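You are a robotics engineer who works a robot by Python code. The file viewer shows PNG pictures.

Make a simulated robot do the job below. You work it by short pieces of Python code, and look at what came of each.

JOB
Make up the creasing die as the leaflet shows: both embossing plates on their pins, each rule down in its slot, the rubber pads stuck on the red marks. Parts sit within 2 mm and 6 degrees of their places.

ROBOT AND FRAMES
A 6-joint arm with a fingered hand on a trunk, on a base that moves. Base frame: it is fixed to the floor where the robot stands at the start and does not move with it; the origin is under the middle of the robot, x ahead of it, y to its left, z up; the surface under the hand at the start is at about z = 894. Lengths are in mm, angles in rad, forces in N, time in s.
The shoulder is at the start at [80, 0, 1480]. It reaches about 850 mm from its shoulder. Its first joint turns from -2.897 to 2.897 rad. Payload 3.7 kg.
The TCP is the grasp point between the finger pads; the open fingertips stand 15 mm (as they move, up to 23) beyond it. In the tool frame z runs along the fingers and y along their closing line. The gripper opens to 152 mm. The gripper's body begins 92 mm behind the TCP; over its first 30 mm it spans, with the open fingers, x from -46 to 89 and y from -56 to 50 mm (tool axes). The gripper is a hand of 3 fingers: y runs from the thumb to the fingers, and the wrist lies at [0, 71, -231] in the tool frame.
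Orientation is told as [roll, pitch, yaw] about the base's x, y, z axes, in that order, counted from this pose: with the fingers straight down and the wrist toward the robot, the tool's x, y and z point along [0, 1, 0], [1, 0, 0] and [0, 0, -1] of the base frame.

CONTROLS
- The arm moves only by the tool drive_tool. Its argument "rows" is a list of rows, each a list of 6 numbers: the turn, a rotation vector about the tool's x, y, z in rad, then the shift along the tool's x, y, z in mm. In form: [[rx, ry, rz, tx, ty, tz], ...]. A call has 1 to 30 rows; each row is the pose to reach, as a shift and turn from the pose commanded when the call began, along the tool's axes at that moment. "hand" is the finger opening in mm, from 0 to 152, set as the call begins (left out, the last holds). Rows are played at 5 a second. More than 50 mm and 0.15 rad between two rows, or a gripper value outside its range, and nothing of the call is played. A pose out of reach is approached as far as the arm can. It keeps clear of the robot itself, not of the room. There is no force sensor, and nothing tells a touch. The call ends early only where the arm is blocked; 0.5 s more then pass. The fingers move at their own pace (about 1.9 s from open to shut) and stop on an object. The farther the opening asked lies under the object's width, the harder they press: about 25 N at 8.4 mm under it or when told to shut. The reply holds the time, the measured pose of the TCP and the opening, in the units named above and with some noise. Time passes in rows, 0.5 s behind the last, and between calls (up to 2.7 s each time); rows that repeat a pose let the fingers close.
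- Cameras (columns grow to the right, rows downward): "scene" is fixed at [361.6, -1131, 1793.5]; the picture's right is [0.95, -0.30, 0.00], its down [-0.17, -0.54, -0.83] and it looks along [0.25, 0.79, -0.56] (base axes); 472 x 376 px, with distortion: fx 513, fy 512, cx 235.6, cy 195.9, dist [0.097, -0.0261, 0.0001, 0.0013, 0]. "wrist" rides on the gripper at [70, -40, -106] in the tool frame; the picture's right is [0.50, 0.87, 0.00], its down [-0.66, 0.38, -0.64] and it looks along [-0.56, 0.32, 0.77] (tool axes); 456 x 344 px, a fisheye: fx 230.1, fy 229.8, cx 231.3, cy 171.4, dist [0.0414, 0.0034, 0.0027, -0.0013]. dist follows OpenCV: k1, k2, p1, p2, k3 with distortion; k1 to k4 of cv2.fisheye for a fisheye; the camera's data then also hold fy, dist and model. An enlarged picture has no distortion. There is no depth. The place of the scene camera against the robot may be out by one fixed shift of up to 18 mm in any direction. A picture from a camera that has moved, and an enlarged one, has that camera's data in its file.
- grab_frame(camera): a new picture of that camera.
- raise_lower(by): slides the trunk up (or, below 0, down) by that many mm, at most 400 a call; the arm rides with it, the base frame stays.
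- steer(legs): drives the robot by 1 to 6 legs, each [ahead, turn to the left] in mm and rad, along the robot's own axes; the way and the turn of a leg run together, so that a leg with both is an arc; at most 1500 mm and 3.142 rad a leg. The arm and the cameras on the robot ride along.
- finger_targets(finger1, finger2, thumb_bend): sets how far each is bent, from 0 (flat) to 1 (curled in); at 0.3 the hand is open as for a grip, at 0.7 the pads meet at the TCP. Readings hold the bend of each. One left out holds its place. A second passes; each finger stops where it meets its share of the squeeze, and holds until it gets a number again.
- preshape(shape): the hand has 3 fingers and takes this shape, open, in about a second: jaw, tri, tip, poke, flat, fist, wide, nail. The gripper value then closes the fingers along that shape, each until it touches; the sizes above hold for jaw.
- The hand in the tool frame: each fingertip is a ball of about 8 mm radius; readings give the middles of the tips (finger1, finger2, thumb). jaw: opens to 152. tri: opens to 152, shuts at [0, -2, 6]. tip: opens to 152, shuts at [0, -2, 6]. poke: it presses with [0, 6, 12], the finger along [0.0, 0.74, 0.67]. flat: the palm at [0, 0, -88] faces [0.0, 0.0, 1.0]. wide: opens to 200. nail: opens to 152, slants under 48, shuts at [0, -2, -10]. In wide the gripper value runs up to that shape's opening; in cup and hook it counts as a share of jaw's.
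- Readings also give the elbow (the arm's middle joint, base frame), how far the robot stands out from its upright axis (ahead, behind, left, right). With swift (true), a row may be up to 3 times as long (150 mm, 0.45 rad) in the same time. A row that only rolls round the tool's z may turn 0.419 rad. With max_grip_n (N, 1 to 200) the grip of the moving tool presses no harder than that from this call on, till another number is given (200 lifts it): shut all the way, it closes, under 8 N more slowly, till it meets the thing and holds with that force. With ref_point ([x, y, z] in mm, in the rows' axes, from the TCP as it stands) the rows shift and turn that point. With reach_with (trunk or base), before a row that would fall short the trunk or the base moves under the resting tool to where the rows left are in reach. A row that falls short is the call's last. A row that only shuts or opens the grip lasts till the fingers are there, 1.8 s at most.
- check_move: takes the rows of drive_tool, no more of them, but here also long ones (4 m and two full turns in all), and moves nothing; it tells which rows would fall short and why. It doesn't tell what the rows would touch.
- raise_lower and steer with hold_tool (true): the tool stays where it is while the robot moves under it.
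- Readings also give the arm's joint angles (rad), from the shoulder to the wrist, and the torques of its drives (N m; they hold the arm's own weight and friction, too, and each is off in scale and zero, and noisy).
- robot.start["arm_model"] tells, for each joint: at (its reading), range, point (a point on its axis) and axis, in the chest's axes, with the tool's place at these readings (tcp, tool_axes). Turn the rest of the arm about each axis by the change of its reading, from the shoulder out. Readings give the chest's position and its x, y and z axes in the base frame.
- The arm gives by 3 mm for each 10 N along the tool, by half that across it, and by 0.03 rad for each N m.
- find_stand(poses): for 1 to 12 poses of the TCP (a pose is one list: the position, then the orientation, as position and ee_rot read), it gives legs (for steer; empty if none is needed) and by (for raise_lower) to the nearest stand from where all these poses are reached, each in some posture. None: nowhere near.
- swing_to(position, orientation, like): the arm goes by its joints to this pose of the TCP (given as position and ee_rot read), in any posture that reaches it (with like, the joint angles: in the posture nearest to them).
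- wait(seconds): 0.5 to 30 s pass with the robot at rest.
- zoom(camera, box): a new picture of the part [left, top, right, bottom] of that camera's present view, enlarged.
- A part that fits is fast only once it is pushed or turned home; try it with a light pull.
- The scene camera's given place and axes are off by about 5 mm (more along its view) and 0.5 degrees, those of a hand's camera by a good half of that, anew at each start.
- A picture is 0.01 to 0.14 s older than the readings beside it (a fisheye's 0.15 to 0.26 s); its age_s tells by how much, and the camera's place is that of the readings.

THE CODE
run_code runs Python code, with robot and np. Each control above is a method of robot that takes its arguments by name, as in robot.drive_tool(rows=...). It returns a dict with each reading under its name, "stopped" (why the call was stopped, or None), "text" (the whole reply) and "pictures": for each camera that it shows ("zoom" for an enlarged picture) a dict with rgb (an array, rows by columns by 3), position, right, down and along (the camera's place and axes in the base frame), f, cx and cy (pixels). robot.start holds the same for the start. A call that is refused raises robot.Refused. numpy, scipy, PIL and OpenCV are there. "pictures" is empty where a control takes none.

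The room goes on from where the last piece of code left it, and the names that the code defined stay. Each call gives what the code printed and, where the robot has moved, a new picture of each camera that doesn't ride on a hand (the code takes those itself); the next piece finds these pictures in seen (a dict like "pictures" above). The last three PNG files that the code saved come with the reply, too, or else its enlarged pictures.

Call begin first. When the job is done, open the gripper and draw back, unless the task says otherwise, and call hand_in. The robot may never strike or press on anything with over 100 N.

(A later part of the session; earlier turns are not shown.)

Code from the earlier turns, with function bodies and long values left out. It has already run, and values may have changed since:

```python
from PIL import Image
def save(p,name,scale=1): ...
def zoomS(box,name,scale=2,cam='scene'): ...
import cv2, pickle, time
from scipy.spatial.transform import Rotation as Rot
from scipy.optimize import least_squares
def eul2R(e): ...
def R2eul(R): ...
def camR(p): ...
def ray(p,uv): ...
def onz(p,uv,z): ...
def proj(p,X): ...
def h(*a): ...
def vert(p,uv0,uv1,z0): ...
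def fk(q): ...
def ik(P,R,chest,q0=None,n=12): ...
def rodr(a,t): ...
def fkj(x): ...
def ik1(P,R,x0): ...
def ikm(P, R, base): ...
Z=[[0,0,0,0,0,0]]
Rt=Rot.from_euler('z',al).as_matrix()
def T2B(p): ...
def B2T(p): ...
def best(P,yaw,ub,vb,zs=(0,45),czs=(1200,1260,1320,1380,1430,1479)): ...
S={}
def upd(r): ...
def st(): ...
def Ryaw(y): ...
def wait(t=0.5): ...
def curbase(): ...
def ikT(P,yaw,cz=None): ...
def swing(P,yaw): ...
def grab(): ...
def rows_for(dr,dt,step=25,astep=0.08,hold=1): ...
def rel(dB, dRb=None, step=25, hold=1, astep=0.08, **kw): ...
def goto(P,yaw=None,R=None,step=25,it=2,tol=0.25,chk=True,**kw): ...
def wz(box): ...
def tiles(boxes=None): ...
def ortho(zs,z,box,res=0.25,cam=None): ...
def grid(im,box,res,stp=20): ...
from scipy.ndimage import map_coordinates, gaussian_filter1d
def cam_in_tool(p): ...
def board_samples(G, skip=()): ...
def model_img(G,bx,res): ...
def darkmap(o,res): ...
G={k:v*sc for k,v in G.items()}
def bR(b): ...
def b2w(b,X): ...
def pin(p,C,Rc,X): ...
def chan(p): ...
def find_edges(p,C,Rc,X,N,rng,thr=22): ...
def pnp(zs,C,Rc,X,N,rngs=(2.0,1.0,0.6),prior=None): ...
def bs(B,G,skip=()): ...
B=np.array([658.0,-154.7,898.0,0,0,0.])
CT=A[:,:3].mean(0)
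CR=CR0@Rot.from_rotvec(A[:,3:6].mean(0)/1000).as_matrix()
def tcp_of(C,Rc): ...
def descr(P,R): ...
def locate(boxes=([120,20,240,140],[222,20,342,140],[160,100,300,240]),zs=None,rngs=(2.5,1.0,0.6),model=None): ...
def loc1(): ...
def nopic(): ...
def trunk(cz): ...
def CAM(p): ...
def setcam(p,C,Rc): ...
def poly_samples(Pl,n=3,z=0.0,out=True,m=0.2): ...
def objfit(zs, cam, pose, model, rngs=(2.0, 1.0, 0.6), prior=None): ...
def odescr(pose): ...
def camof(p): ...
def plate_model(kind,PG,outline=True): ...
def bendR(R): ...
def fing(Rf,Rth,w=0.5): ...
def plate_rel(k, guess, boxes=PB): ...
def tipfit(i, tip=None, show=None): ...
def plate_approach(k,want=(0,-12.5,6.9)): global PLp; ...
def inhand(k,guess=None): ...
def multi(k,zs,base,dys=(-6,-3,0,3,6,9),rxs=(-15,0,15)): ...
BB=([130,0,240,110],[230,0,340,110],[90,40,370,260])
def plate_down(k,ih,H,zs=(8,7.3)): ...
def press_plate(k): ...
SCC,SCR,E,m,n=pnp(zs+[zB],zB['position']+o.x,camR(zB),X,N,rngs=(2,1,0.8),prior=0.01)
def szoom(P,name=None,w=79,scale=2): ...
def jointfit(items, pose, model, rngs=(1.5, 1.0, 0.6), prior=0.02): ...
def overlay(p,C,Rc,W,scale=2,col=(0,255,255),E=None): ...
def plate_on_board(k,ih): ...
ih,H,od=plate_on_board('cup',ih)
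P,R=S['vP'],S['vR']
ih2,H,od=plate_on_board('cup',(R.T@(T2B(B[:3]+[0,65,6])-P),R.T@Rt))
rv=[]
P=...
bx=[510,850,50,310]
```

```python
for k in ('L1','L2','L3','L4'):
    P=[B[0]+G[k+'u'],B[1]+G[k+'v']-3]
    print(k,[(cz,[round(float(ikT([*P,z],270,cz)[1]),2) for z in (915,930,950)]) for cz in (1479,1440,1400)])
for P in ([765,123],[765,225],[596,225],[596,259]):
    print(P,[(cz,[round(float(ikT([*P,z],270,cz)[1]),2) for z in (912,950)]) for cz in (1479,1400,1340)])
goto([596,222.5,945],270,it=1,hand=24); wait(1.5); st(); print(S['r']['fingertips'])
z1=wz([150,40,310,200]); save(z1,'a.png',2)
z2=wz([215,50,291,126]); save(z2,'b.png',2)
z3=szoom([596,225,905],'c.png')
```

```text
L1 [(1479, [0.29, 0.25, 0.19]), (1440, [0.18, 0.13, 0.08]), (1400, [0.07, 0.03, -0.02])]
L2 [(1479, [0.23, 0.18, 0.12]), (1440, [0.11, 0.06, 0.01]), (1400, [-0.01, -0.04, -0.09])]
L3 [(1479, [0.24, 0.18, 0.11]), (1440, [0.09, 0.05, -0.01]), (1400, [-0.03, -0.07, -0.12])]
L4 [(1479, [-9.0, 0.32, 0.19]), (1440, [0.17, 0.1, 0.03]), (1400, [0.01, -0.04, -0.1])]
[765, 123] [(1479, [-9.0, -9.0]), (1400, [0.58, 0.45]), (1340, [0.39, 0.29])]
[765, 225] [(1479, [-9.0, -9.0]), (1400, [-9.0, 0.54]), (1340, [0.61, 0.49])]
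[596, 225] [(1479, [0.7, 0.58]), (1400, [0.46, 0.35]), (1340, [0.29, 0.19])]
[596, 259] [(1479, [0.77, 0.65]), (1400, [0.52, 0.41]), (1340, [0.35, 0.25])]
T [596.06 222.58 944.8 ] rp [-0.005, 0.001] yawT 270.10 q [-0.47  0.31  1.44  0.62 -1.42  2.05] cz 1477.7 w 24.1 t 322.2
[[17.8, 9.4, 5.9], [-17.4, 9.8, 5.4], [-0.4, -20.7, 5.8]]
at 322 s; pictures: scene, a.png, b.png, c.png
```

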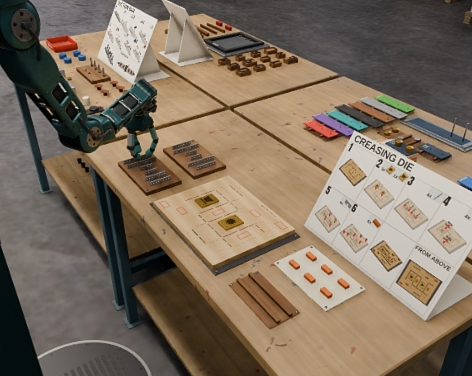

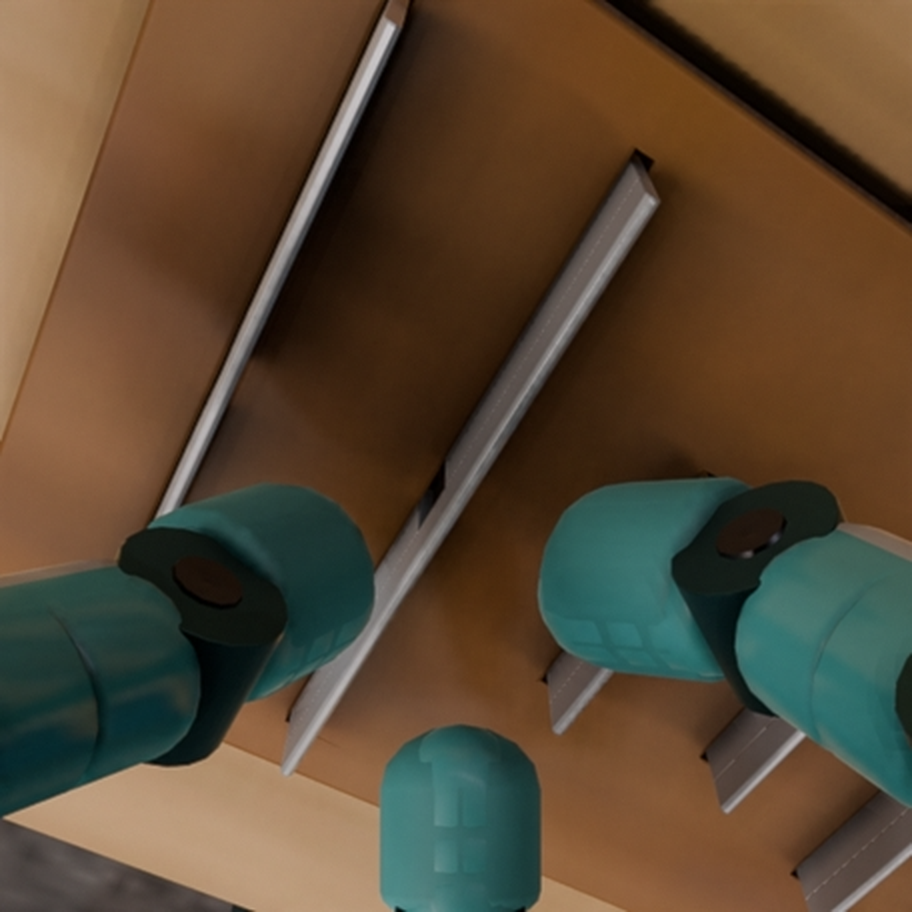

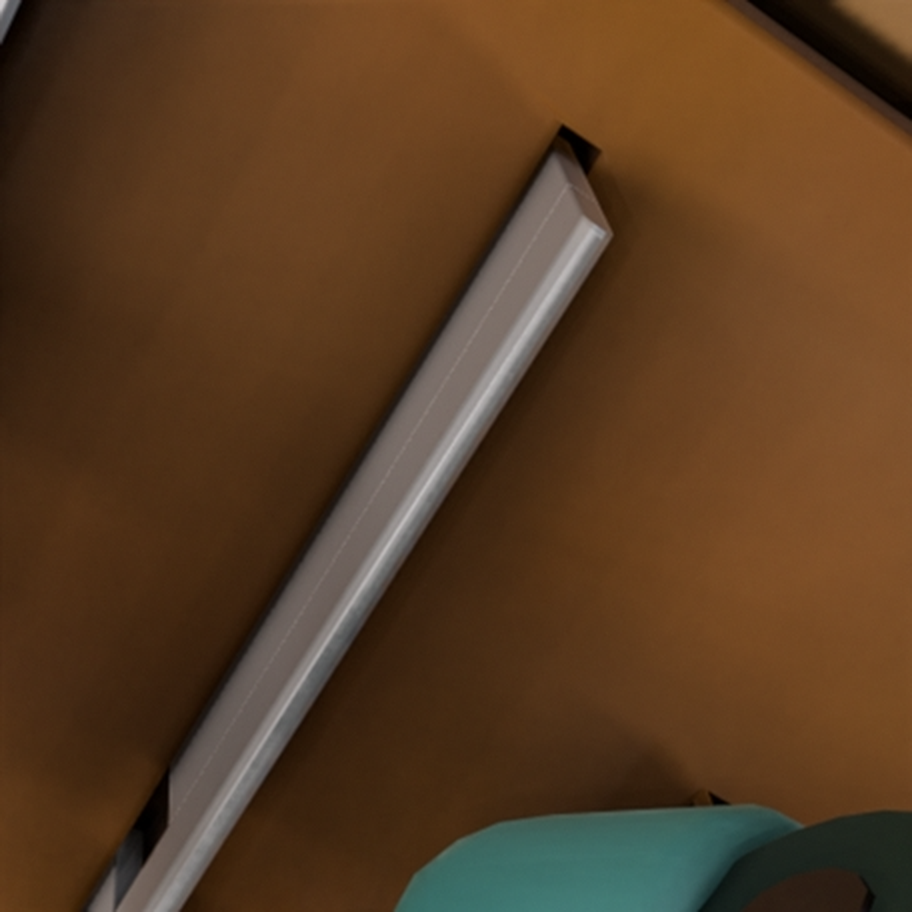

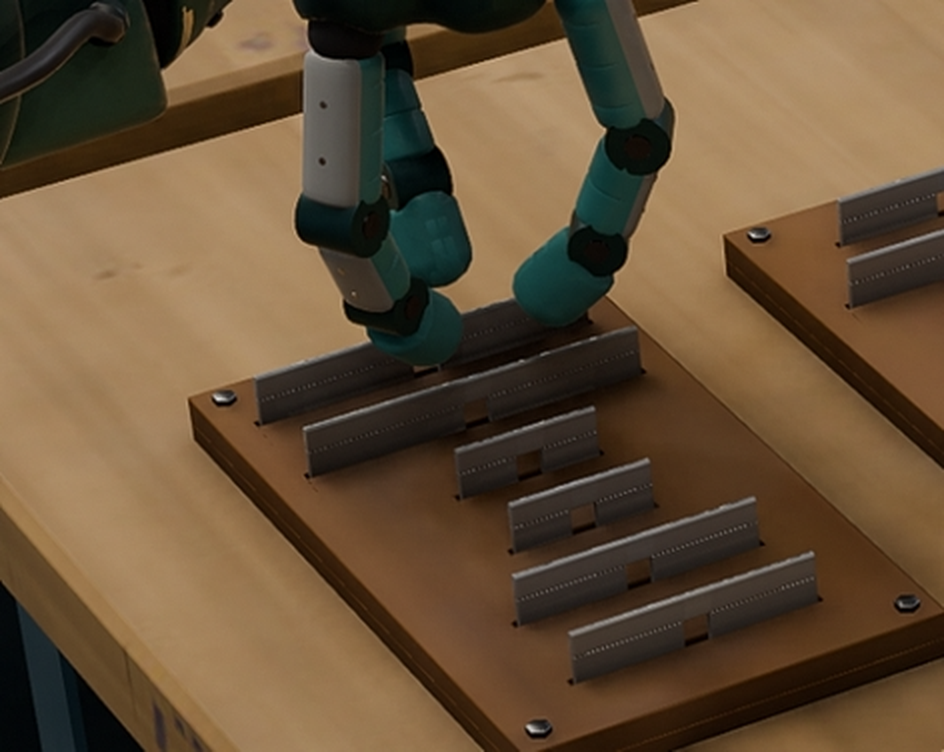

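```python
RL={'L':102.,'M':72.,'S':42.}; RG=dict(H=24.,t=2.0,nw=4.0,nh=16.)
def rule_sil(L,Cr,zmin=0.0,g=None):
    # outline of a rule seen from Cr (rule frame: origin bottom middle); points, tangents, outward normals, kinds
    g=RG if g is None else g; H=g['H']; r=g['t']/2; s=np.sign(Cr[1]); out=[]
    d=np.array([-Cr[1],H-r-Cr[2]]); d/=np.linalg.norm(d); n=np.array([-d[1],d[0]]); n*=np.sign(n[1])
    for x in np.linspace(-L/2+2,L/2-2,int(L/3)): out.append([x,r*n[0],H-r+r*n[1],1,0,0,0,n[0],n[1],0])
    if zmin<=0:
        for x in np.linspace(g['nw']+1.5,L/2-1.5,int(L/5)):
            for e in (-1,1): out.append([e*x,s*r,0,1,0,0,0,s*0.7,-0.7,1])
    for e in (-1,1):
        vis=e*Cr[0]>L/2; y=-s*r if vis else s*r
        for z in np.linspace(max(zmin,0)+1.5,H-2.5,10): out.append([e*L/2,y,z,0,0,1,e,(-s if vis else s)*0.7,0,2])
        if vis:
            if zmin<=0:
                for y in (-0.3,0,0.3): out.append([e*L/2,y,0,0,1,0,e*0.7,0,-0.7,3])
        else:
            for y in (-0.2,0,0.2): out.append([e*L/2,y,H,0,1,0,e*0.7,0,0.7,4])
        if zmin<=0:
            vis=-e*Cr[0]>-g['nw']; y=-s*r if vis else s*r
            if not vis or abs(Cr[0]/Cr[1])<1.0:
                for z in np.linspace(1.5,7,4): out.append([e*g['nw'],y,z,0,0,1,-e,0,0,5])
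    o=np.array(out); return o[:,:3],o[:,3:6],o[:,6:9],o[:,9].astype(int)
def chan2(p,mode):
    if mode not in p:
        a=np.asarray(p['rgb'],np.float32); chan(p)
        p['teal2']=cv2.dilate(((a[...,1]>a[...,0]+9)).astype(np.uint8),np.ones((7,7),np.uint8))
        p[mode]={'blue':-a[...,2],'chroma':a[...,0]-a[...,2],'red':a[...,0]}[mode].copy()
    return p[mode]
def edges2(p,C,Rc,X,T,N,rng,mode,thr=4):
    g=chan2(p,mode); H,W=g.shape
    uv=pin(p,C,Rc,X); t=pin(p,C,Rc,X+0.1*T)-uv; t/=np.linalg.norm(t,axis=1,keepdims=True); nn=np.c_[-t[:,1],t[:,0]]
    nn*=np.sign((nn*(pin(p,C,Rc,X+0.1*N)-uv)).sum(1))[:,None]; ppm=p['f']/((X-C)@Rc[:,2]); out=[]
    for i in np.where((uv[:,0]>6)&(uv[:,0]<W-7)&(uv[:,1]>6)&(uv[:,1]<H-7)&(ppm>0))[0]:
        r=max(2.0,rng*ppm[i]); ss=np.arange(-r-1,r+1.01,0.25); pts=uv[i]+ss[:,None]*nn[i]
        if pts.min()<1 or pts[:,0].max()>W-2 or pts[:,1].max()>H-2: continue
        if p['teal2'][pts[:,1].astype(int),pts[:,0].astype(int)].any(): continue
        pr=np.mean([map_coordinates(g,[pts[:,1]+k*t[i,1],pts[:,0]+k*t[i,0]],order=1) for k in (-1,0,1)],0)
        d=gaussian_filter1d(pr,2.5,order=1,mode='nearest')*4; j=4+np.argmax(d[4:-4])
        if d[j]<thr or j==4 or j==len(d)-5: continue
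        o=0.5*(d[j-1]-d[j+1])/(d[j-1]-2*d[j]+d[j+1]+1e-9)
        out.append([i,*(uv[i]+(ss[j]+0.25*o)*nn[i]),*nn[i],ppm[i]])
    return np.array(out).reshape(-1,6)
def rulefit(items,pose,L,rngs=(2.0,1.0,0.5),prior=(0.02,0.02,0.02,0.02,0.02,0.02),zmin=0.0,free=(),zcut=None):
    # items: (picture,C,Rc,weight,mode); prior in the rule's own axes
    t,Ro=pose; t0,Ro0=pose; g=dict(RG); g['L']=L; prior=np.array(prior)
    for rng in rngs:
        Cs=[Ro.T@(C-t) for p,C,Rc,w,m in items]; E=[]
        for (p,C,Rc,w,m),Cr in zip(items,Cs):
            X,T,N,K=rule_sil(g['L'],Cr,zmin,g); e=edges2(p,Cr,Ro.T@Rc,X,T,N,rng,m); E.append(e)
        x0=np.r_[Ro0.T@(t-t0),Rot.from_matrix(Ro0.T@Ro).as_rotvec()*30]
        def f(x):
            R2=Ro@Rot.from_rotvec(x[3:6]/30).as_matrix(); t2=t+Ro@x[:3]; g2=dict(g); g2.update({k:g[k]+x[6+i] for i,k in enumerate(free)}); r=[]
            for (p,C,Rc,w,m),e,Cr in zip(items,E,Cs):
                if len(e):
                    X=sil_cache(g2,Cr,zmin,L)[e[:,0].astype(int)]; r.append(w*((pin(p,C,Rc,X@R2.T+t2)-e[:,1:3])*e[:,3:5]).sum(1))
            return np.concatenate(r+[(x[:6]+x0)*prior,x[6:]*0.05])
        o=least_squares(f,np.zeros(6+len(free)),loss='cauchy',f_scale=max(0.4,0.8*rng))
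        t=t+Ro@o.x[:3]; Ro=Ro@Rot.from_rotvec(o.x[3:6]/30).as_matrix(); g.update({k:g[k]+o.x[6+i] for i,k in enumerate(free)})
    S['E']=E; S['g']=g; S['J']=o.jac
    return (t,Ro),(round(float(np.median(np.abs(o.fun))),3),[len(e) for e in E])
_c={}
def sil_cache(g,Cr,zmin,L):
    key=(tuple(g.values()),tuple(Cr),zmin)
    if key not in _c:
        if len(_c)>200: _c.clear()
        _c[key]=rule_sil(g['L'],Cr,zmin,g)[0]
    return _c[key]
def rule_overlay(item,pose,L,zmin=0.0,scale=2,E=None):
    p,C,Rc=item[:3]; t,Ro=pose; X=rule_sil(L,Ro.T@(C-t),zmin)[0]; im=overlay(p,C,Rc,X@Ro.T+t,scale)
    if E is not None:
        for u in (E[:,1:3]+0.5)*scale-0.5: cv2.circle(im,(int(round(u[0])),int(round(u[1]))),1,(255,0,0),-1)
    return im
z3=szoom([596,225,905])
po=(T2B([596,225.5,909-24]),Rt)
cam=camof(z1)
its=[(z1,*cam,1,'blue'),(z2,*cam,1,'blue'),(z3,SCC,SCR,2,'blue')]
for it_ in (its[:2],its[2:],its):
    p2,ft=rulefit(it_,po,102.,zmin=9.5,prior=(0.02,0.02,0.02,1,1,0.02)); print(odescr(p2),ft)
Image.fromarray(rule_overlay(its[0],p2,102.,9.5,E=S['E'][0])).save('a.png'); Image.fromarray(rule_overlay(its[2],p2,102.,9.5,E=S['E'][2])).save('b.png')
```

```text
[594.12 220.13 880.92 -13.45   0.25  -0.16] (0.148, [50, 21])
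[598.93 234.3  878.67  -0.01   0.29   0.54] (0.127, [36])
[595.13 220.39 884.36 -15.14  -0.13  -0.13] (0.277, [50, 24, 36])
at 322 s; pictures: a.png, b.png
```

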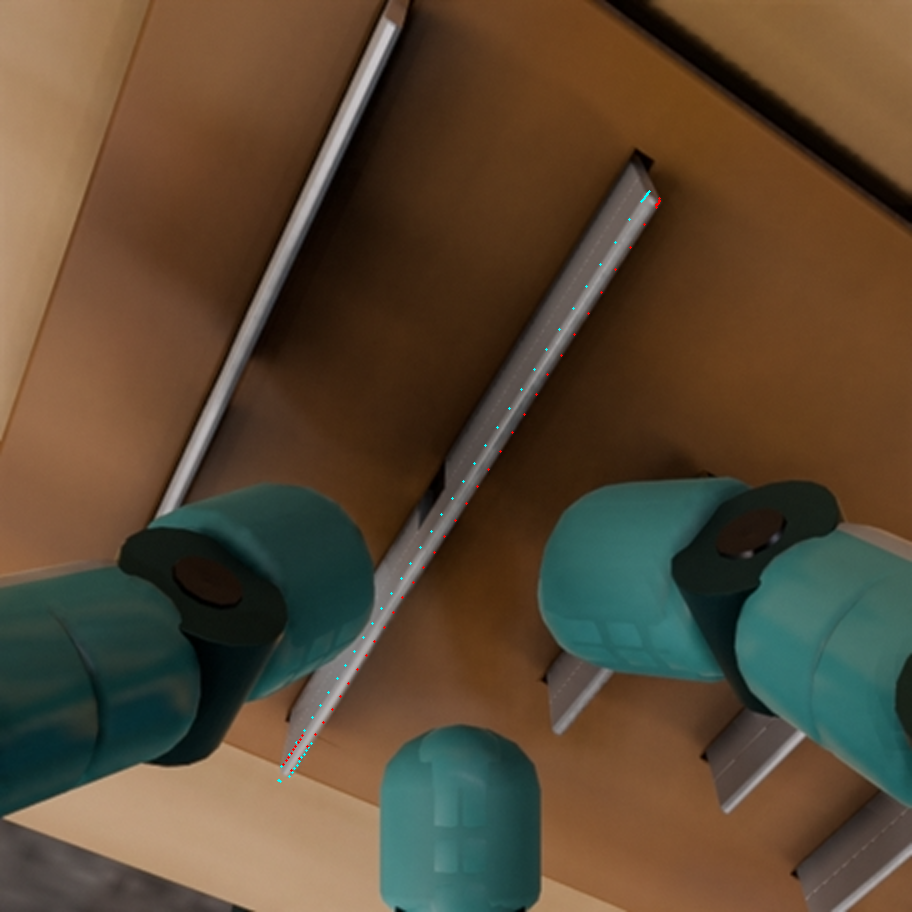

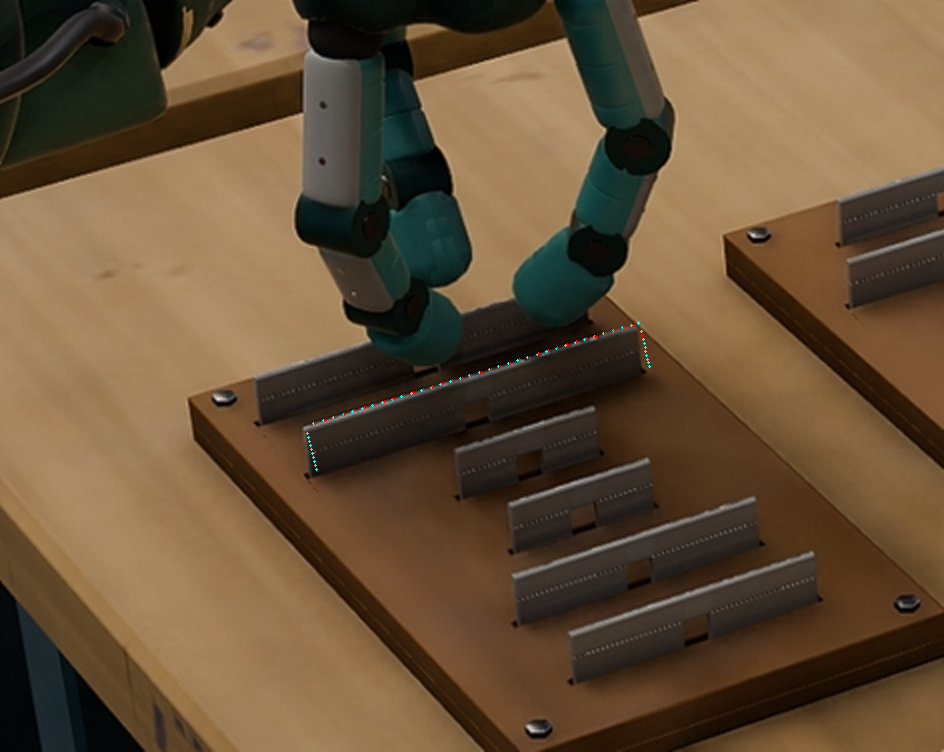

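```python
def tri(obs):
    A=np.zeros((3,3)); b=np.zeros(3); D=[]
    for p,C,Rc,uv in obs:
        d=ray(setcam(p,C,Rc),uv)[0]; M=np.eye(3)-np.outer(d,d); A+=M; b+=M@C; D.append((M,C))
    X=np.linalg.solve(A,b); return B2T(X),[round(float(np.linalg.norm(M@(X-C))),2) for M,C in D]
print('near top',tri([(z1,*cam,h([653,201])),(z3,SCC,SCR,h([636,327]))]))
print('far top',tri([(z1,*cam,h([287,774])),(z3,SCC,SCR,h([305,427]))]))
print('slot near',tri([(z1,*cam,h([645.5,154.5])),(z3,SCC,SCR,h([645,371]))]))
print('slot far',tri([(z1,*cam,h([292,721])),(z3,SCC,SCR,h([306,477]))]))
print(B2T(onz(setcam(z2,*cam),h([562,124],[602,149]),893)))
z4=szoom([596,190,903],w=60); im=Image.fromarray(np.asarray(z4['rgb'],np.uint8)).crop((100,60,380,280)).resize((1120,880),Image.BICUBIC); im.save('a.png')
z5=wz([165,135,215,185]); save(z5,'b.png',2)
```

```text
near top (array([646.23, 226.34, 906.3 ]), [0.87, 0.87])
far top (array([544.3 , 226.4 , 906.56]), [0.92, 0.92])
slot near (array([647.87, 226.52, 891.16]), [1.03, 1.03])
slot far (array([542.67, 226.72, 890.74]), [0.88, 0.88])
[[649.02 228.   893.  ]
 [649.13 225.13 893.  ]]
at 322 s; pictures: a.png, b.png
```

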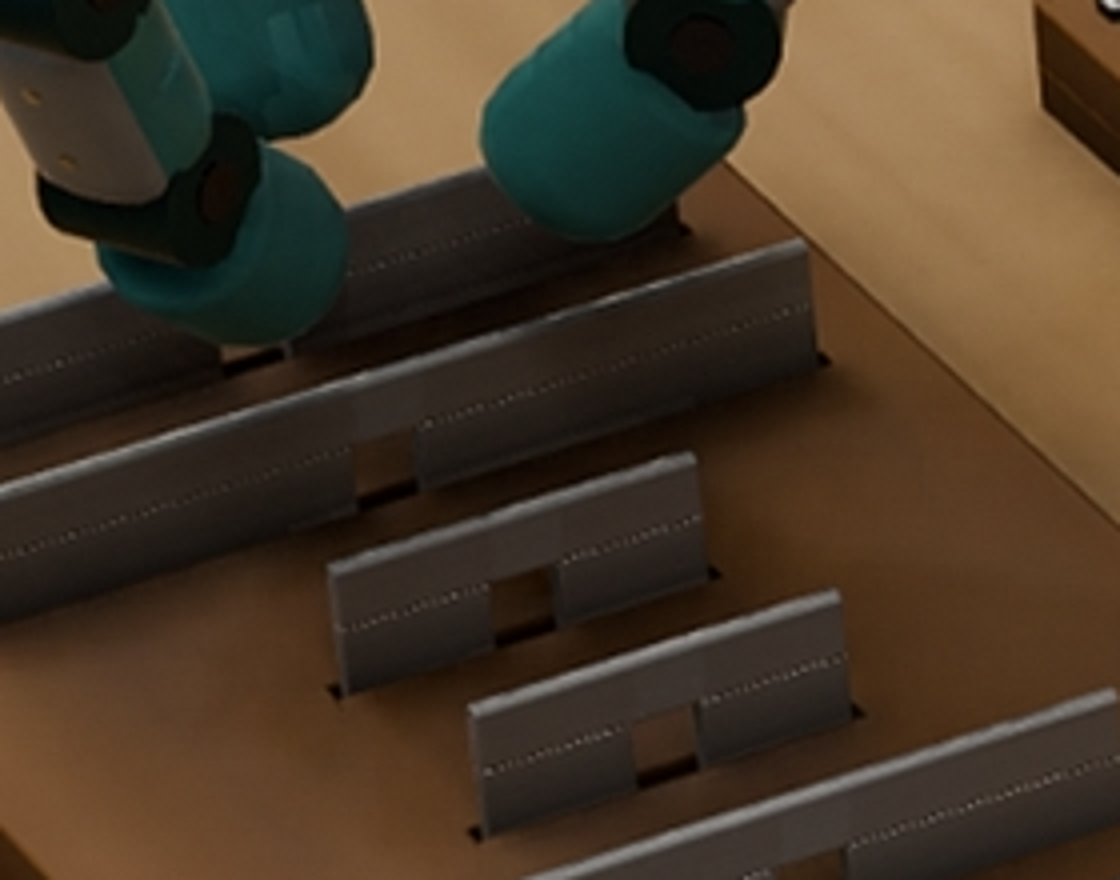

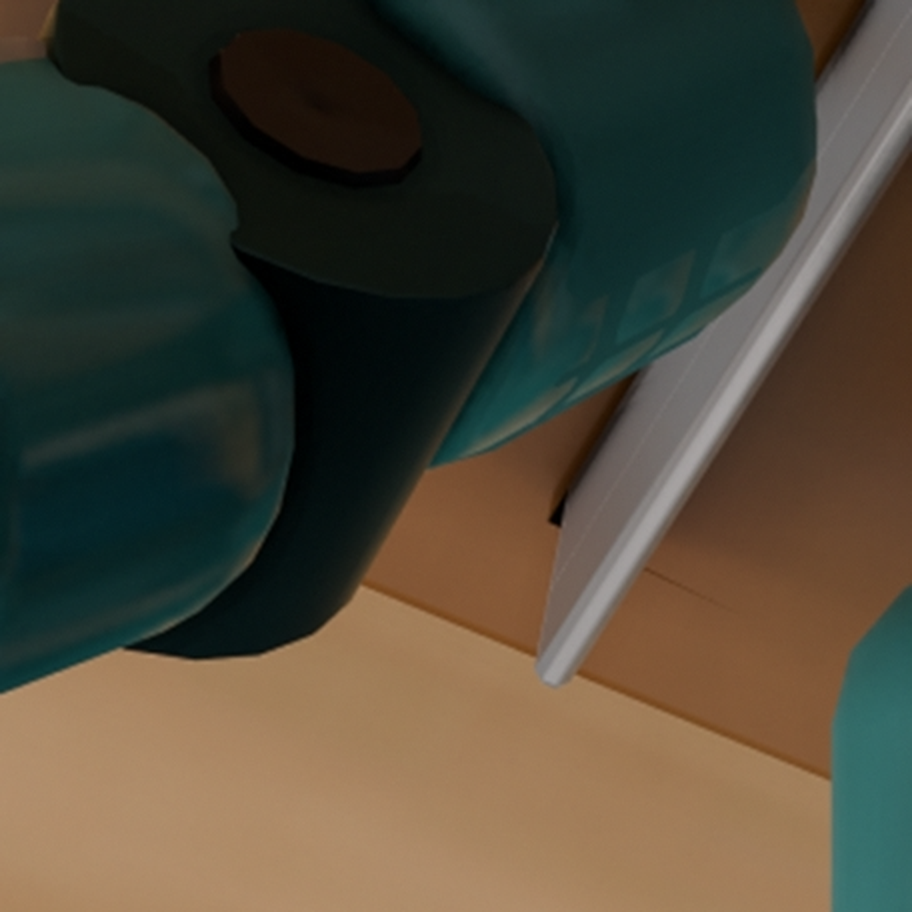

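```python
def chan2(p,mode):
    if mode not in p:
        a=np.asarray(p['rgb'],np.float32); chan(p)
        p['teal2']=cv2.dilate(((a[...,1]>a[...,0]+9)).astype(np.uint8),np.ones((7,7),np.uint8))
        p[mode]={'blue':-a[...,2],'chroma':a[...,0]-a[...,2],'red':a[...,0],'ratio':250*(a[...,0]-a[...,2])/(a[...,0]+a[...,2]+30)}[mode].copy()
    return p[mode]
po=(T2B([595.3,226.3,907-24]),Rt)
z6=wz([170,130,260,220])
its=[(z1,*cam,1,'ratio'),(z2,*cam,1,'ratio'),(z6,*cam,1,'ratio')]
p2,ft=rulefit(its,po,102.,zmin=9.5,prior=(0.02,0.02,0.02,20,5,0.02)); print(odescr(p2),ft,descr(*tcp_of(*cam)))
Image.fromarray(rule_overlay(its[1],p2,102.,9.5,E=S['E'][1])).save('a.png'); Image.fromarray(rule_overlay(its[2],p2,102.,9.5,E=S['E'][2])).save('b.png')
```

```text
[596.52 226.31 883.79   0.01  -0.01  -0.06] (0.136, [57, 26, 29]) [597.01 222.3  943.88  -0.18   0.04 270.05]
at 322 s; pictures: a.png, b.png
```

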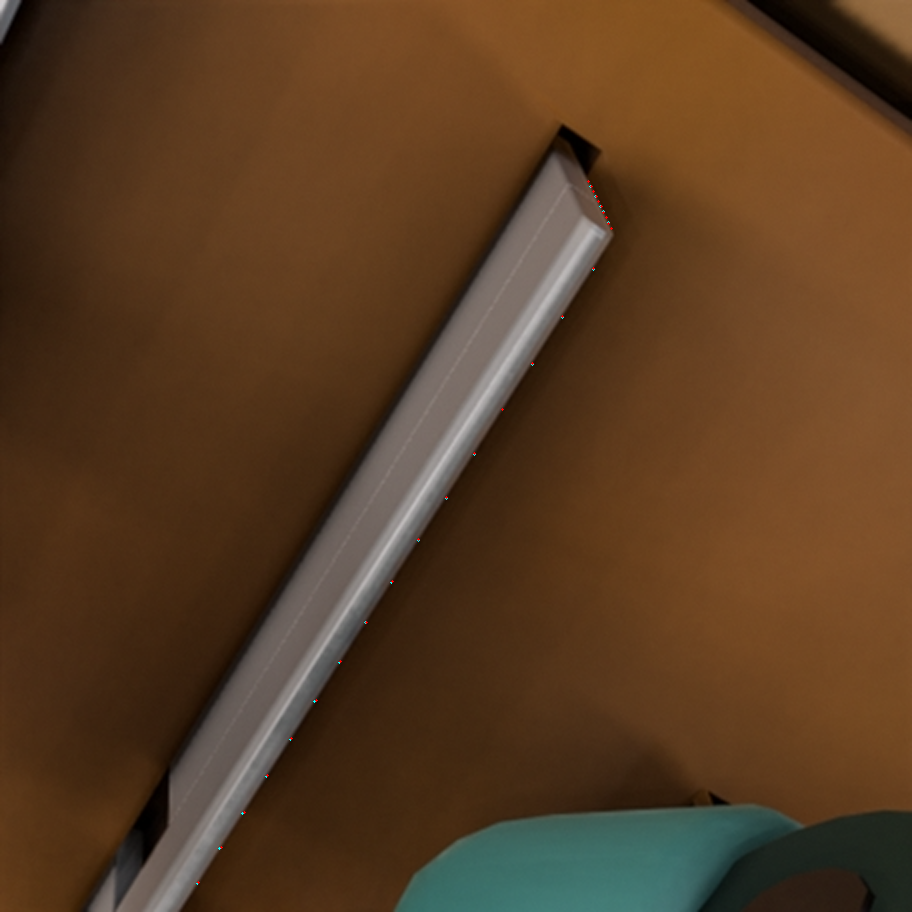

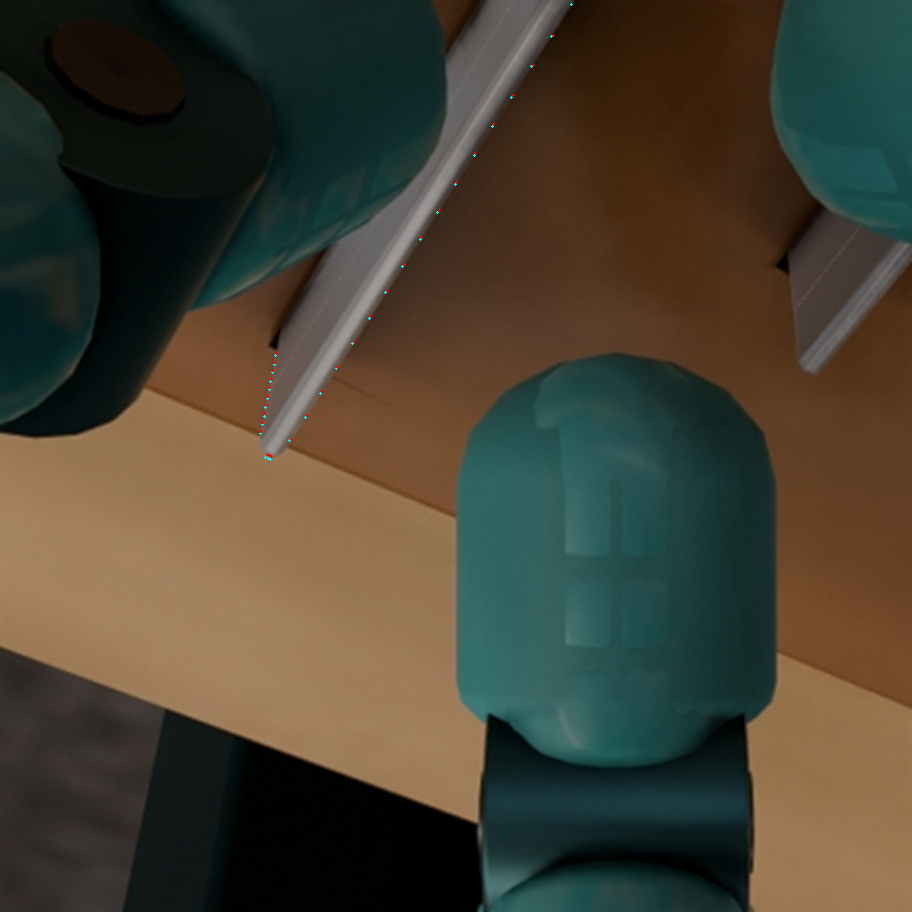

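```python
PF=dict(f=230.1,fy=229.8,cx=231.3,cy=171.4,dist=[0.0414,0.0034,0.0027,-0.0013],model='fisheye',position=CT,right=CR[:,0],down=CR[:,1],along=CR[:,2])
def box_for(Xt,mn=76,pad=10):
    uv=proj(PF,Xt); c=(uv.min(0)+uv.max(0))/2; s=max(mn,(uv.max(0)-uv.min(0)).max()+2*pad)
    x0=np.clip(c[0]-s/2,0,456-s); y0=np.clip(c[1]-s/2,0,344-s); return [x0,y0,x0+s,y0+s]
def rule_pics(ih,L):
    t,Ro=ih; H=RG['H']; out=[]
    for a,b in ([(-L/2,-5),(5,L/2)] if L>50 else [(-L/2,L/2)]):
        X=np.array([[x,0,z] for x in (a,b) for z in (0,H)])@Ro.T+t; out.append(wz(box_for(X)))
    return out
def rack_measure(po,L,rngs=(2.5,1.2,0.5)):
    P,R=S['P'],S['R']; zs=rule_pics((R.T@(po[0]-P),R.T@po[1]),L); cam=camof(zs[0]); P,R=tcp_of(*cam)
    its=[(z,*cam,1,'ratio') for z in zs]; po=(po[0],Rt@Rot.from_euler('z',odescr(po)[5],degrees=True).as_matrix())
    p2,ft=rulefit(its,po,L,rngs=rngs,zmin=RG['H']-14.5,prior=(0.02,0.02,0.1,20,5,0.02)); S['its']=its
    top=p2[0]+p2[1]@[0,0,RG['H']]; rt=R.T@(top-P); ye=(odescr(p2)[5]+270-descr(P,R)[5]+90)%180-90
    print('rule',odescr(p2),ft,'top in tool',rt,'yaw err %.2f'%ye,'tilt',descr(P,R)[3:5]); return p2,rt,ye,(R.T@(p2[0]-P),R.T@p2[1])
def show_its(pose,L,zmin=0.0,name='a.png',scale=1.5):
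    ims=[rule_overlay(it,pose,L,zmin,scale,E) for it,E in zip(S['its'],S['E'])]; Hh=max(i.shape[0] for i in ims)
    Image.fromarray(np.hstack([np.pad(i,((0,Hh-i.shape[0]),(0,0),(0,0))) for i in ims])).save(name)
def toolmove(dt,ye=0,step=6,hold=3,**kw):
    return rel(B2T(S['R']@np.array(dt,float)),[0,0,np.radians(ye)],step=step,hold=hold,**kw)
WANT=np.array([0,-3.2,3.5])
po,rt,ye,ih=rack_measure(p2,102.)
toolmove(rt-WANT-[0,0,14],ye); po,rt,ye,ih=rack_measure(po,102.)
toolmove(rt-WANT,0); po,rt,ye,ih=rack_measure(po,102.)
show_its(po,102.,9.5); szoom([596,225,905],'b.png')
```

```text
rule [596.57 226.34 884.16   0.    -0.01  -0.  ] (0.102, [36, 28]) top in tool [-0.32 -4.02 35.73] yaw err -0.05 tilt [-0.18  0.04]
rule [595.97 226.68 885.54   0.    -0.02  -0.02] (0.097, [37, 27]) top in tool [ 0.58 -3.1  17.59] yaw err -0.03 tilt [-0.15  0.04]
rule [596.58 225.94 884.48   0.01   0.03  -0.03] (0.099, [30, 22]) top in tool [ 0.6  -3.08  3.73] yaw err -0.13 tilt [-0.29  0.18]
at 325 s; pictures: scene, a.png, b.png
```

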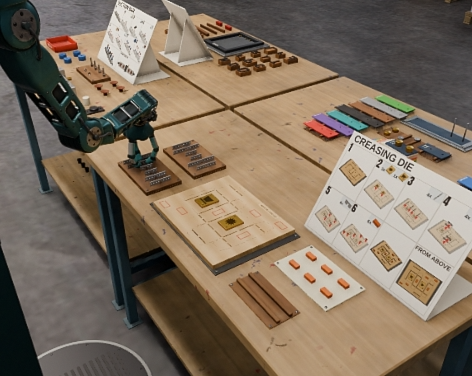

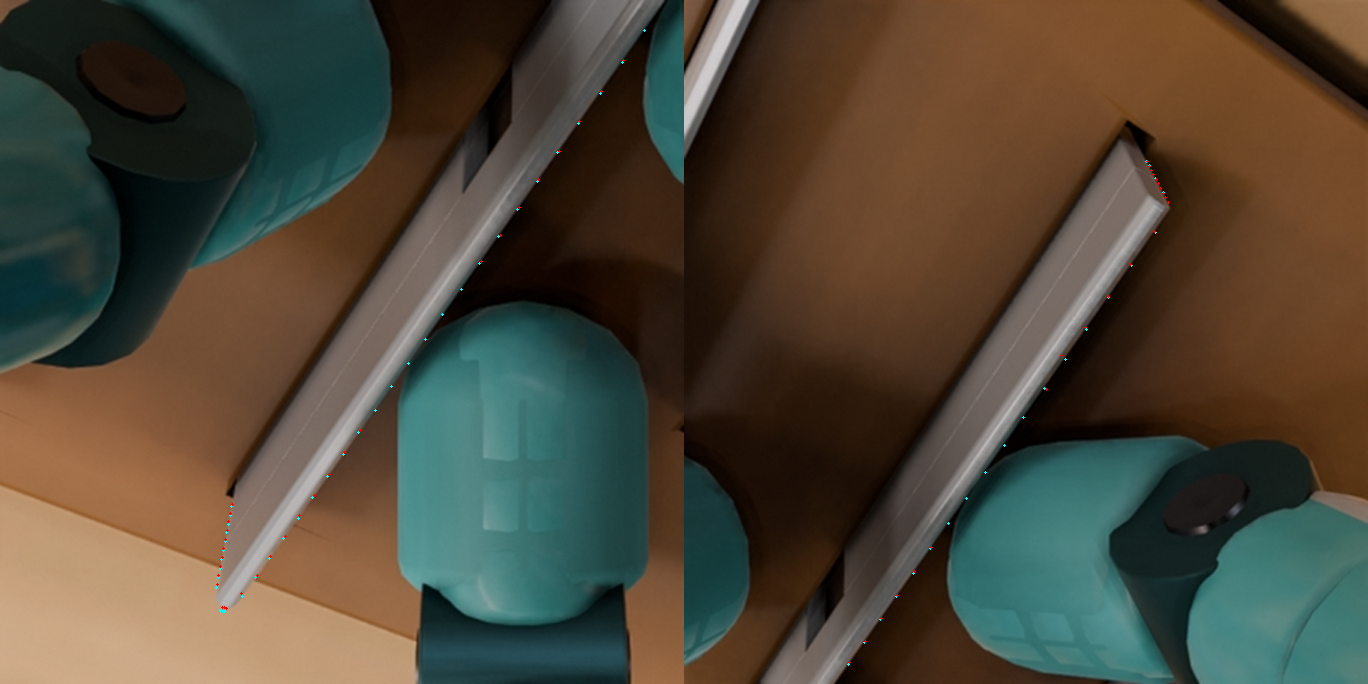

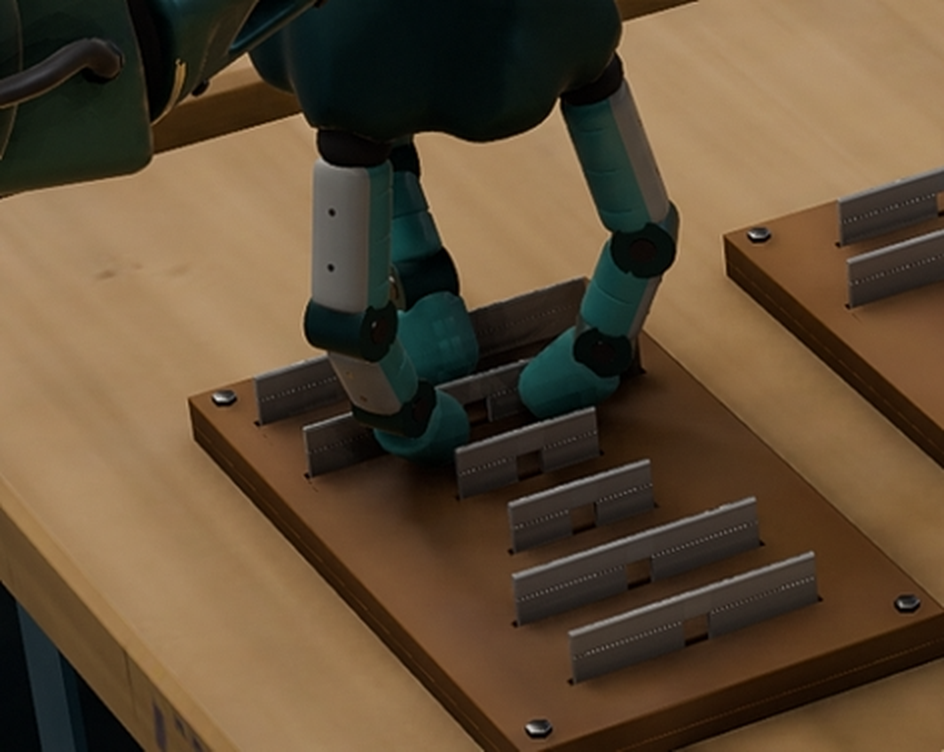

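```python
r=upd(robot.drive_tool(rows=Z*8,hand=0,max_grip_n=14)); print(r['fingertips'],r['grip_width'],r['bend'])
po,rt,ye,ih=rack_measure(po,102.)
rel([0,0,4],step=2,hold=2); po,rt,ye,ih=rack_measure((po[0]+[0,0,4],po[1]),102.)
rel([0,0,16],step=4,hold=2); print(S['r']['fingertips'])
zs=rule_pics(ih,102.)
Image.fromarray(np.hstack([cv2.resize(np.asarray(z['rgb'],np.uint8),None,fx=1.6,fy=1.6,interpolation=cv2.INTER_CUBIC) for z in zs])).save('a.png')
z3=szoom([596,225,915],'b.png')
```

```text
[[5.8, 3.0, 5.2], [-6.7, 3.2, 4.7], [-0.1, -9.8, 6.8]] 2.2 [0.71, 0.71, 0.69]
rule [598.97 228.25 888.18  -0.03  -3.13   1.  ] (0.107, [24, 17]) top in tool [ 1.49 -5.59 -0.02] yaw err 0.90 tilt [-0.29  0.16]
rule [598.17 228.54 891.63   0.    -3.14   0.88] (0.071, [24, 18]) top in tool [ 1.44 -5.56  0.11] yaw err 0.86 tilt [-0.26  0.15]
[[5.8, 3.0, 5.2], [-6.7, 3.2, 4.7], [-0.1, -9.8, 6.8]]
at 330 s; pictures: scene, a.png, b.png
```

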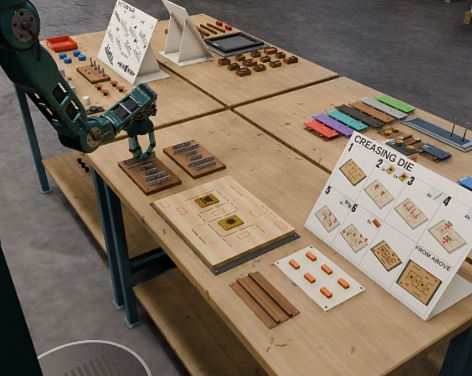

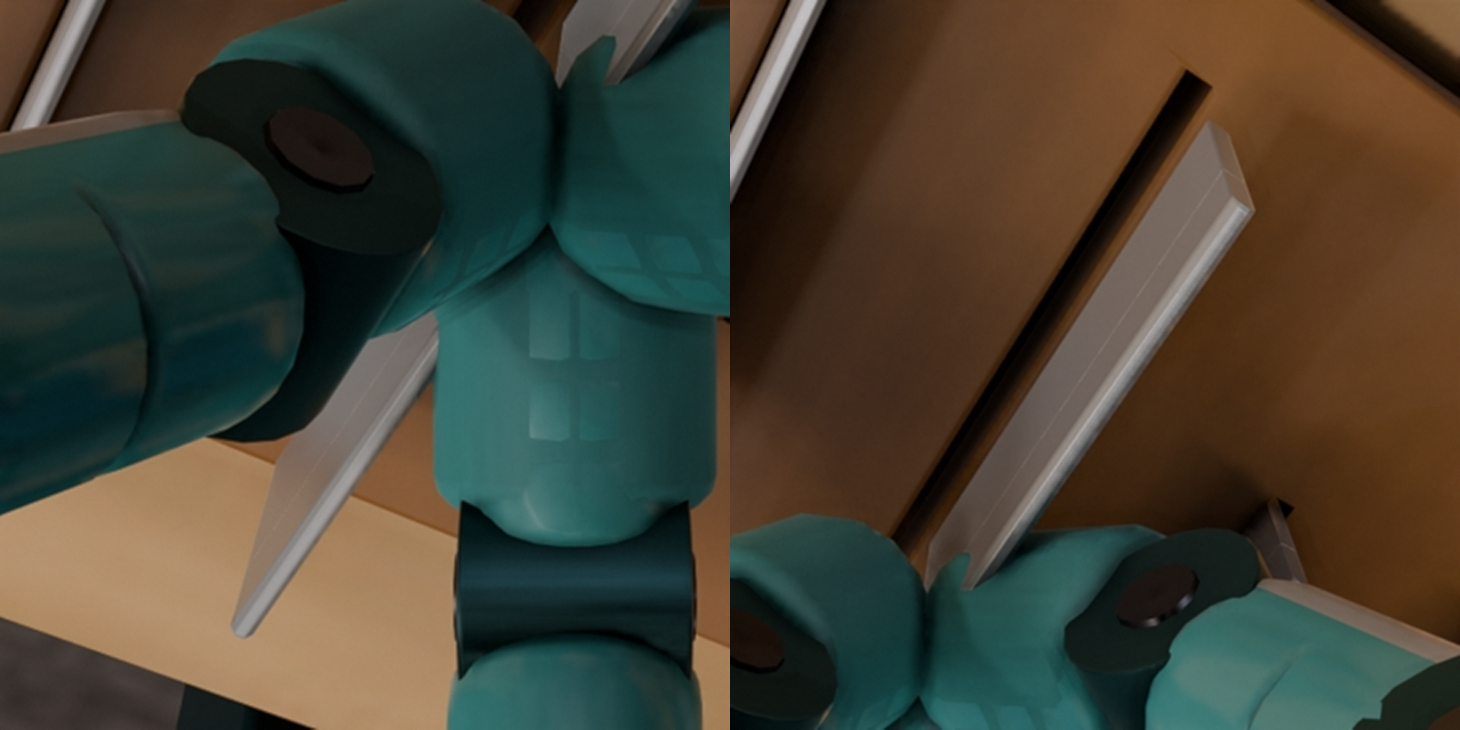

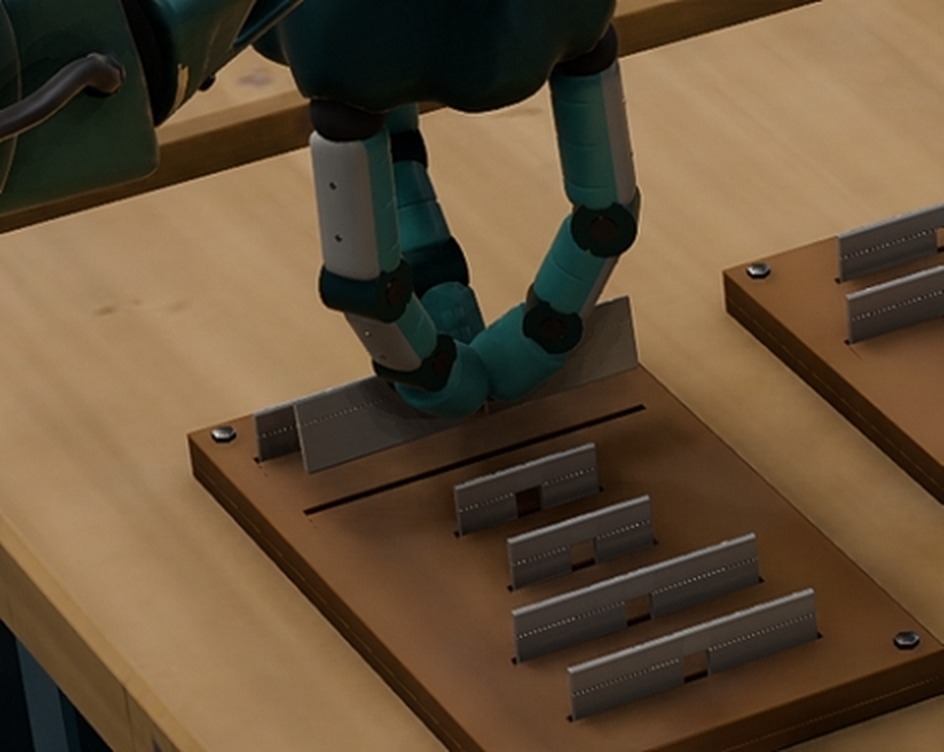

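```python
cam=camof(zs[0]); P,R=tcp_of(*cam)
its=[(z,*cam,1,'ratio') for z in zs]; S['its']=its
res_=[]
for rx in (-12,-8,-4,4,8,12):
  for dz in (0,):
    Ro=Rt@Rot.from_euler('x',rx,degrees=True).as_matrix(); top=P+R@[0.6,-3.2,3.7]
    p2,ft=rulefit(its,(top-Ro@[0,0,24],Ro),102.,prior=(0.02,0.02,0.05,0.02,0.05,0.02)); print(rx,odescr(p2),ft,R.T@(p2[0]+p2[1]@[0,0,24]-P)); res_.append((sum(ft[1]),p2))
p2=max(res_,key=lambda a:a[0])[1]
p2,ft=rulefit(its,p2,102.,prior=(0.02,0.02,0.05,0.02,0.05,0.02),free=('H',)); print(odescr(p2),ft,S['g'])
S['its']=its+[(z3,SCC,SCR,1,'ratio')]; S['E'].append(np.zeros((0,6)))
show_its(p2,102.,scale=1.2)
z5=wz([262,60,312,110]); save(z5,'b.png',2)
```

```text
-12 [582.84 208.38 873.07 -27.1   44.42 -19.99] (0.152, [25, 31]) [ 5.49  8.77 43.07]
-8 [594.07 221.3  891.8   -3.44  -0.83  -0.02] (0.056, [9, 21]) [-1.53 -0.39 15.66]
-4 [595.78 225.22 903.72  -3.87  -0.19  -0.25] (0.157, [27, 46]) [ 0.41 -4.47  3.73]
4 [598.66 229.03 905.01   4.51  -4.58   1.25] (0.204, [13, 40]) [ 1.48 -4.73  2.54]
8 [598.67 229.06 905.15   4.47  -4.57   1.25] (0.206, [13, 40]) [ 1.5  -4.78  2.4 ]
12 [598.67 229.05 905.11   4.48  -4.57   1.25] (0.205, [13, 40]) [ 1.5  -4.77  2.43]
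[596.32 225.89 906.34  -3.17  -1.02   0.07] (0.091, [27, 45]) {'H': np.float64(22.27774190173839), 't': 2.0, 'nw': 4.0, 'nh': 16.0, 'L': 102.0}
at 330 s; pictures: a.png, b.png
```

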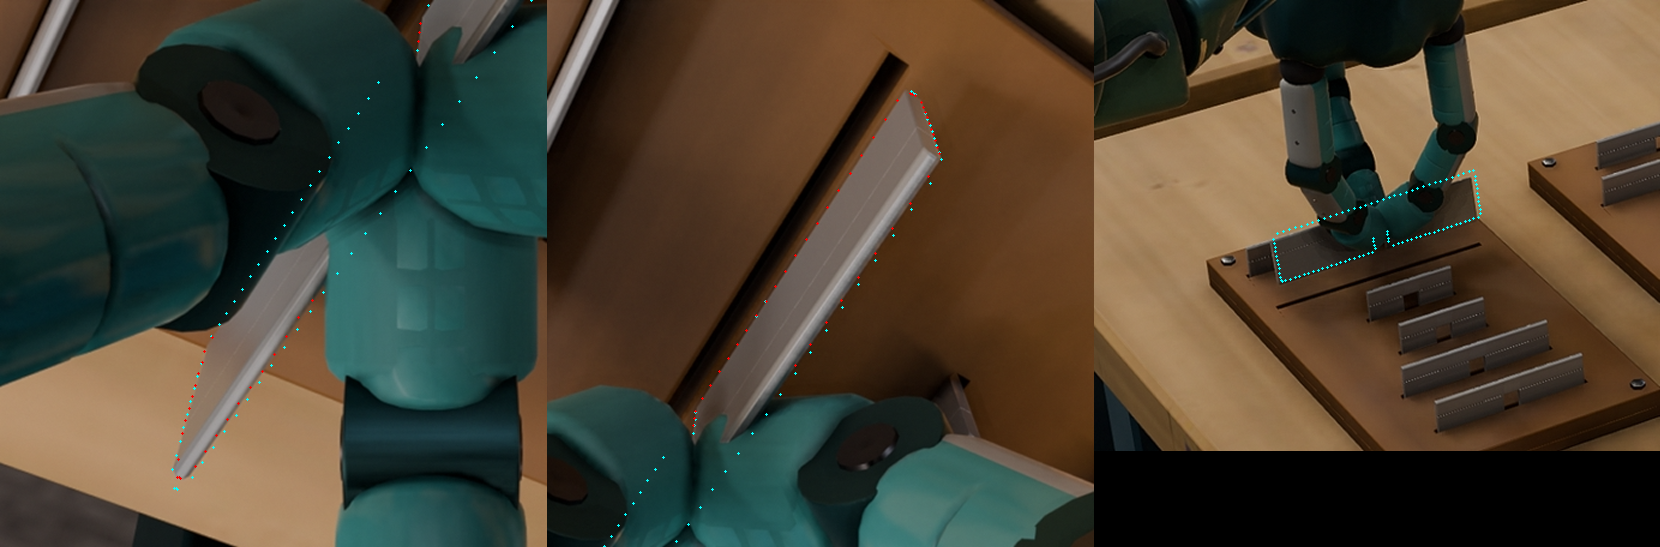

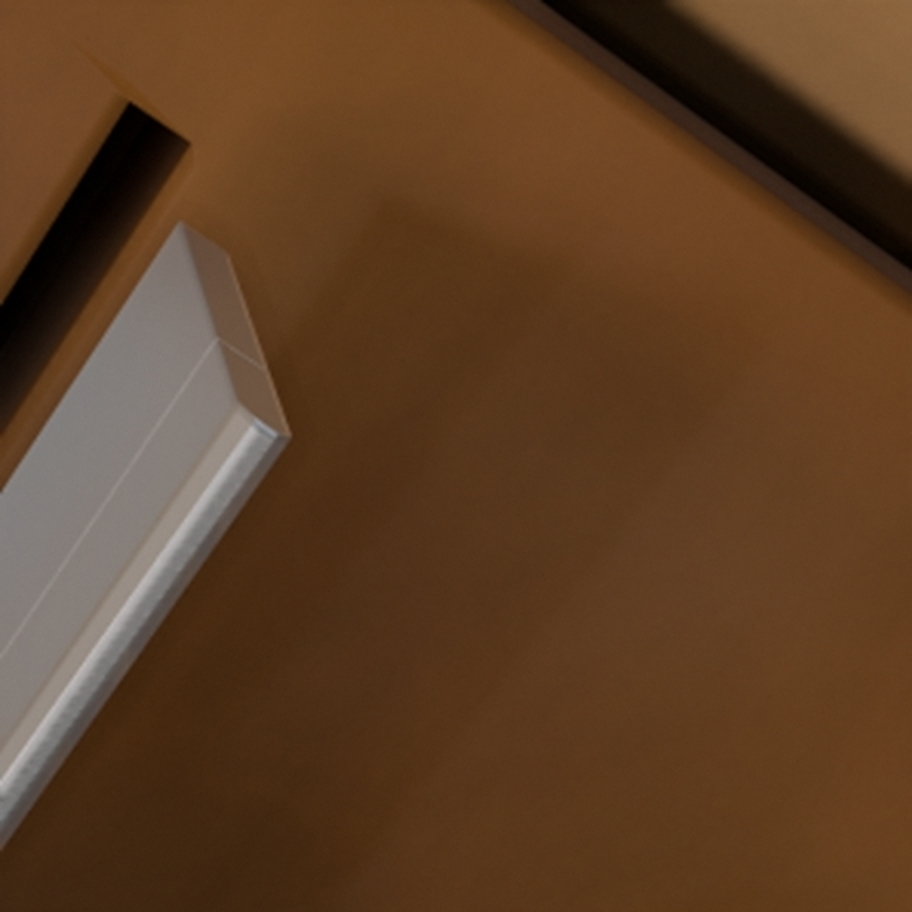

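```python
RG['H']=22.2
ih=(R.T@(p2[0]-P),R.T@p2[1])
rel([0,0,20],step=10)
goto([658,-52.5,945],270,it=1,step=20); goto([658,-52.5,934],270,it=1); wait(1); st()
BR=([110,0,230,120],[290,0,410,120],[80,30,380,300])
d=locate(BR); print(d,S['fit']); P,R=S['vP'],S['vR']; cam=(S['C'],S['Rc'])
zs=rule_pics(ih,102.); z3=szoom([658,-50,912])
Image.fromarray(np.hstack([cv2.resize(np.asarray(z['rgb'],np.uint8),None,fx=1.6,fy=1.6,interpolation=cv2.INTER_CUBIC) for z in zs])).save('a.png')
Image.fromarray(np.asarray(z3['rgb'],np.uint8)).crop((110,80,370,280)).resize((1170,900),Image.BICUBIC).save('b.png'); save(S['zs'][2],'c.png',2)
```

```text
T [658.62 -53.88 935.3 ] rp [0.005, 0.001] yawT 269.99 q [ 0.21  0.4   1.27  0.7  -1.78  1.46] cz 1477.7 w 2.2 t 335.3
[656.85 -55.31 935.15   0.18  -0.03 270.01] (np.float64(0.109), 270)
at 335 s; pictures: scene, a.png, b.png, c.png
```

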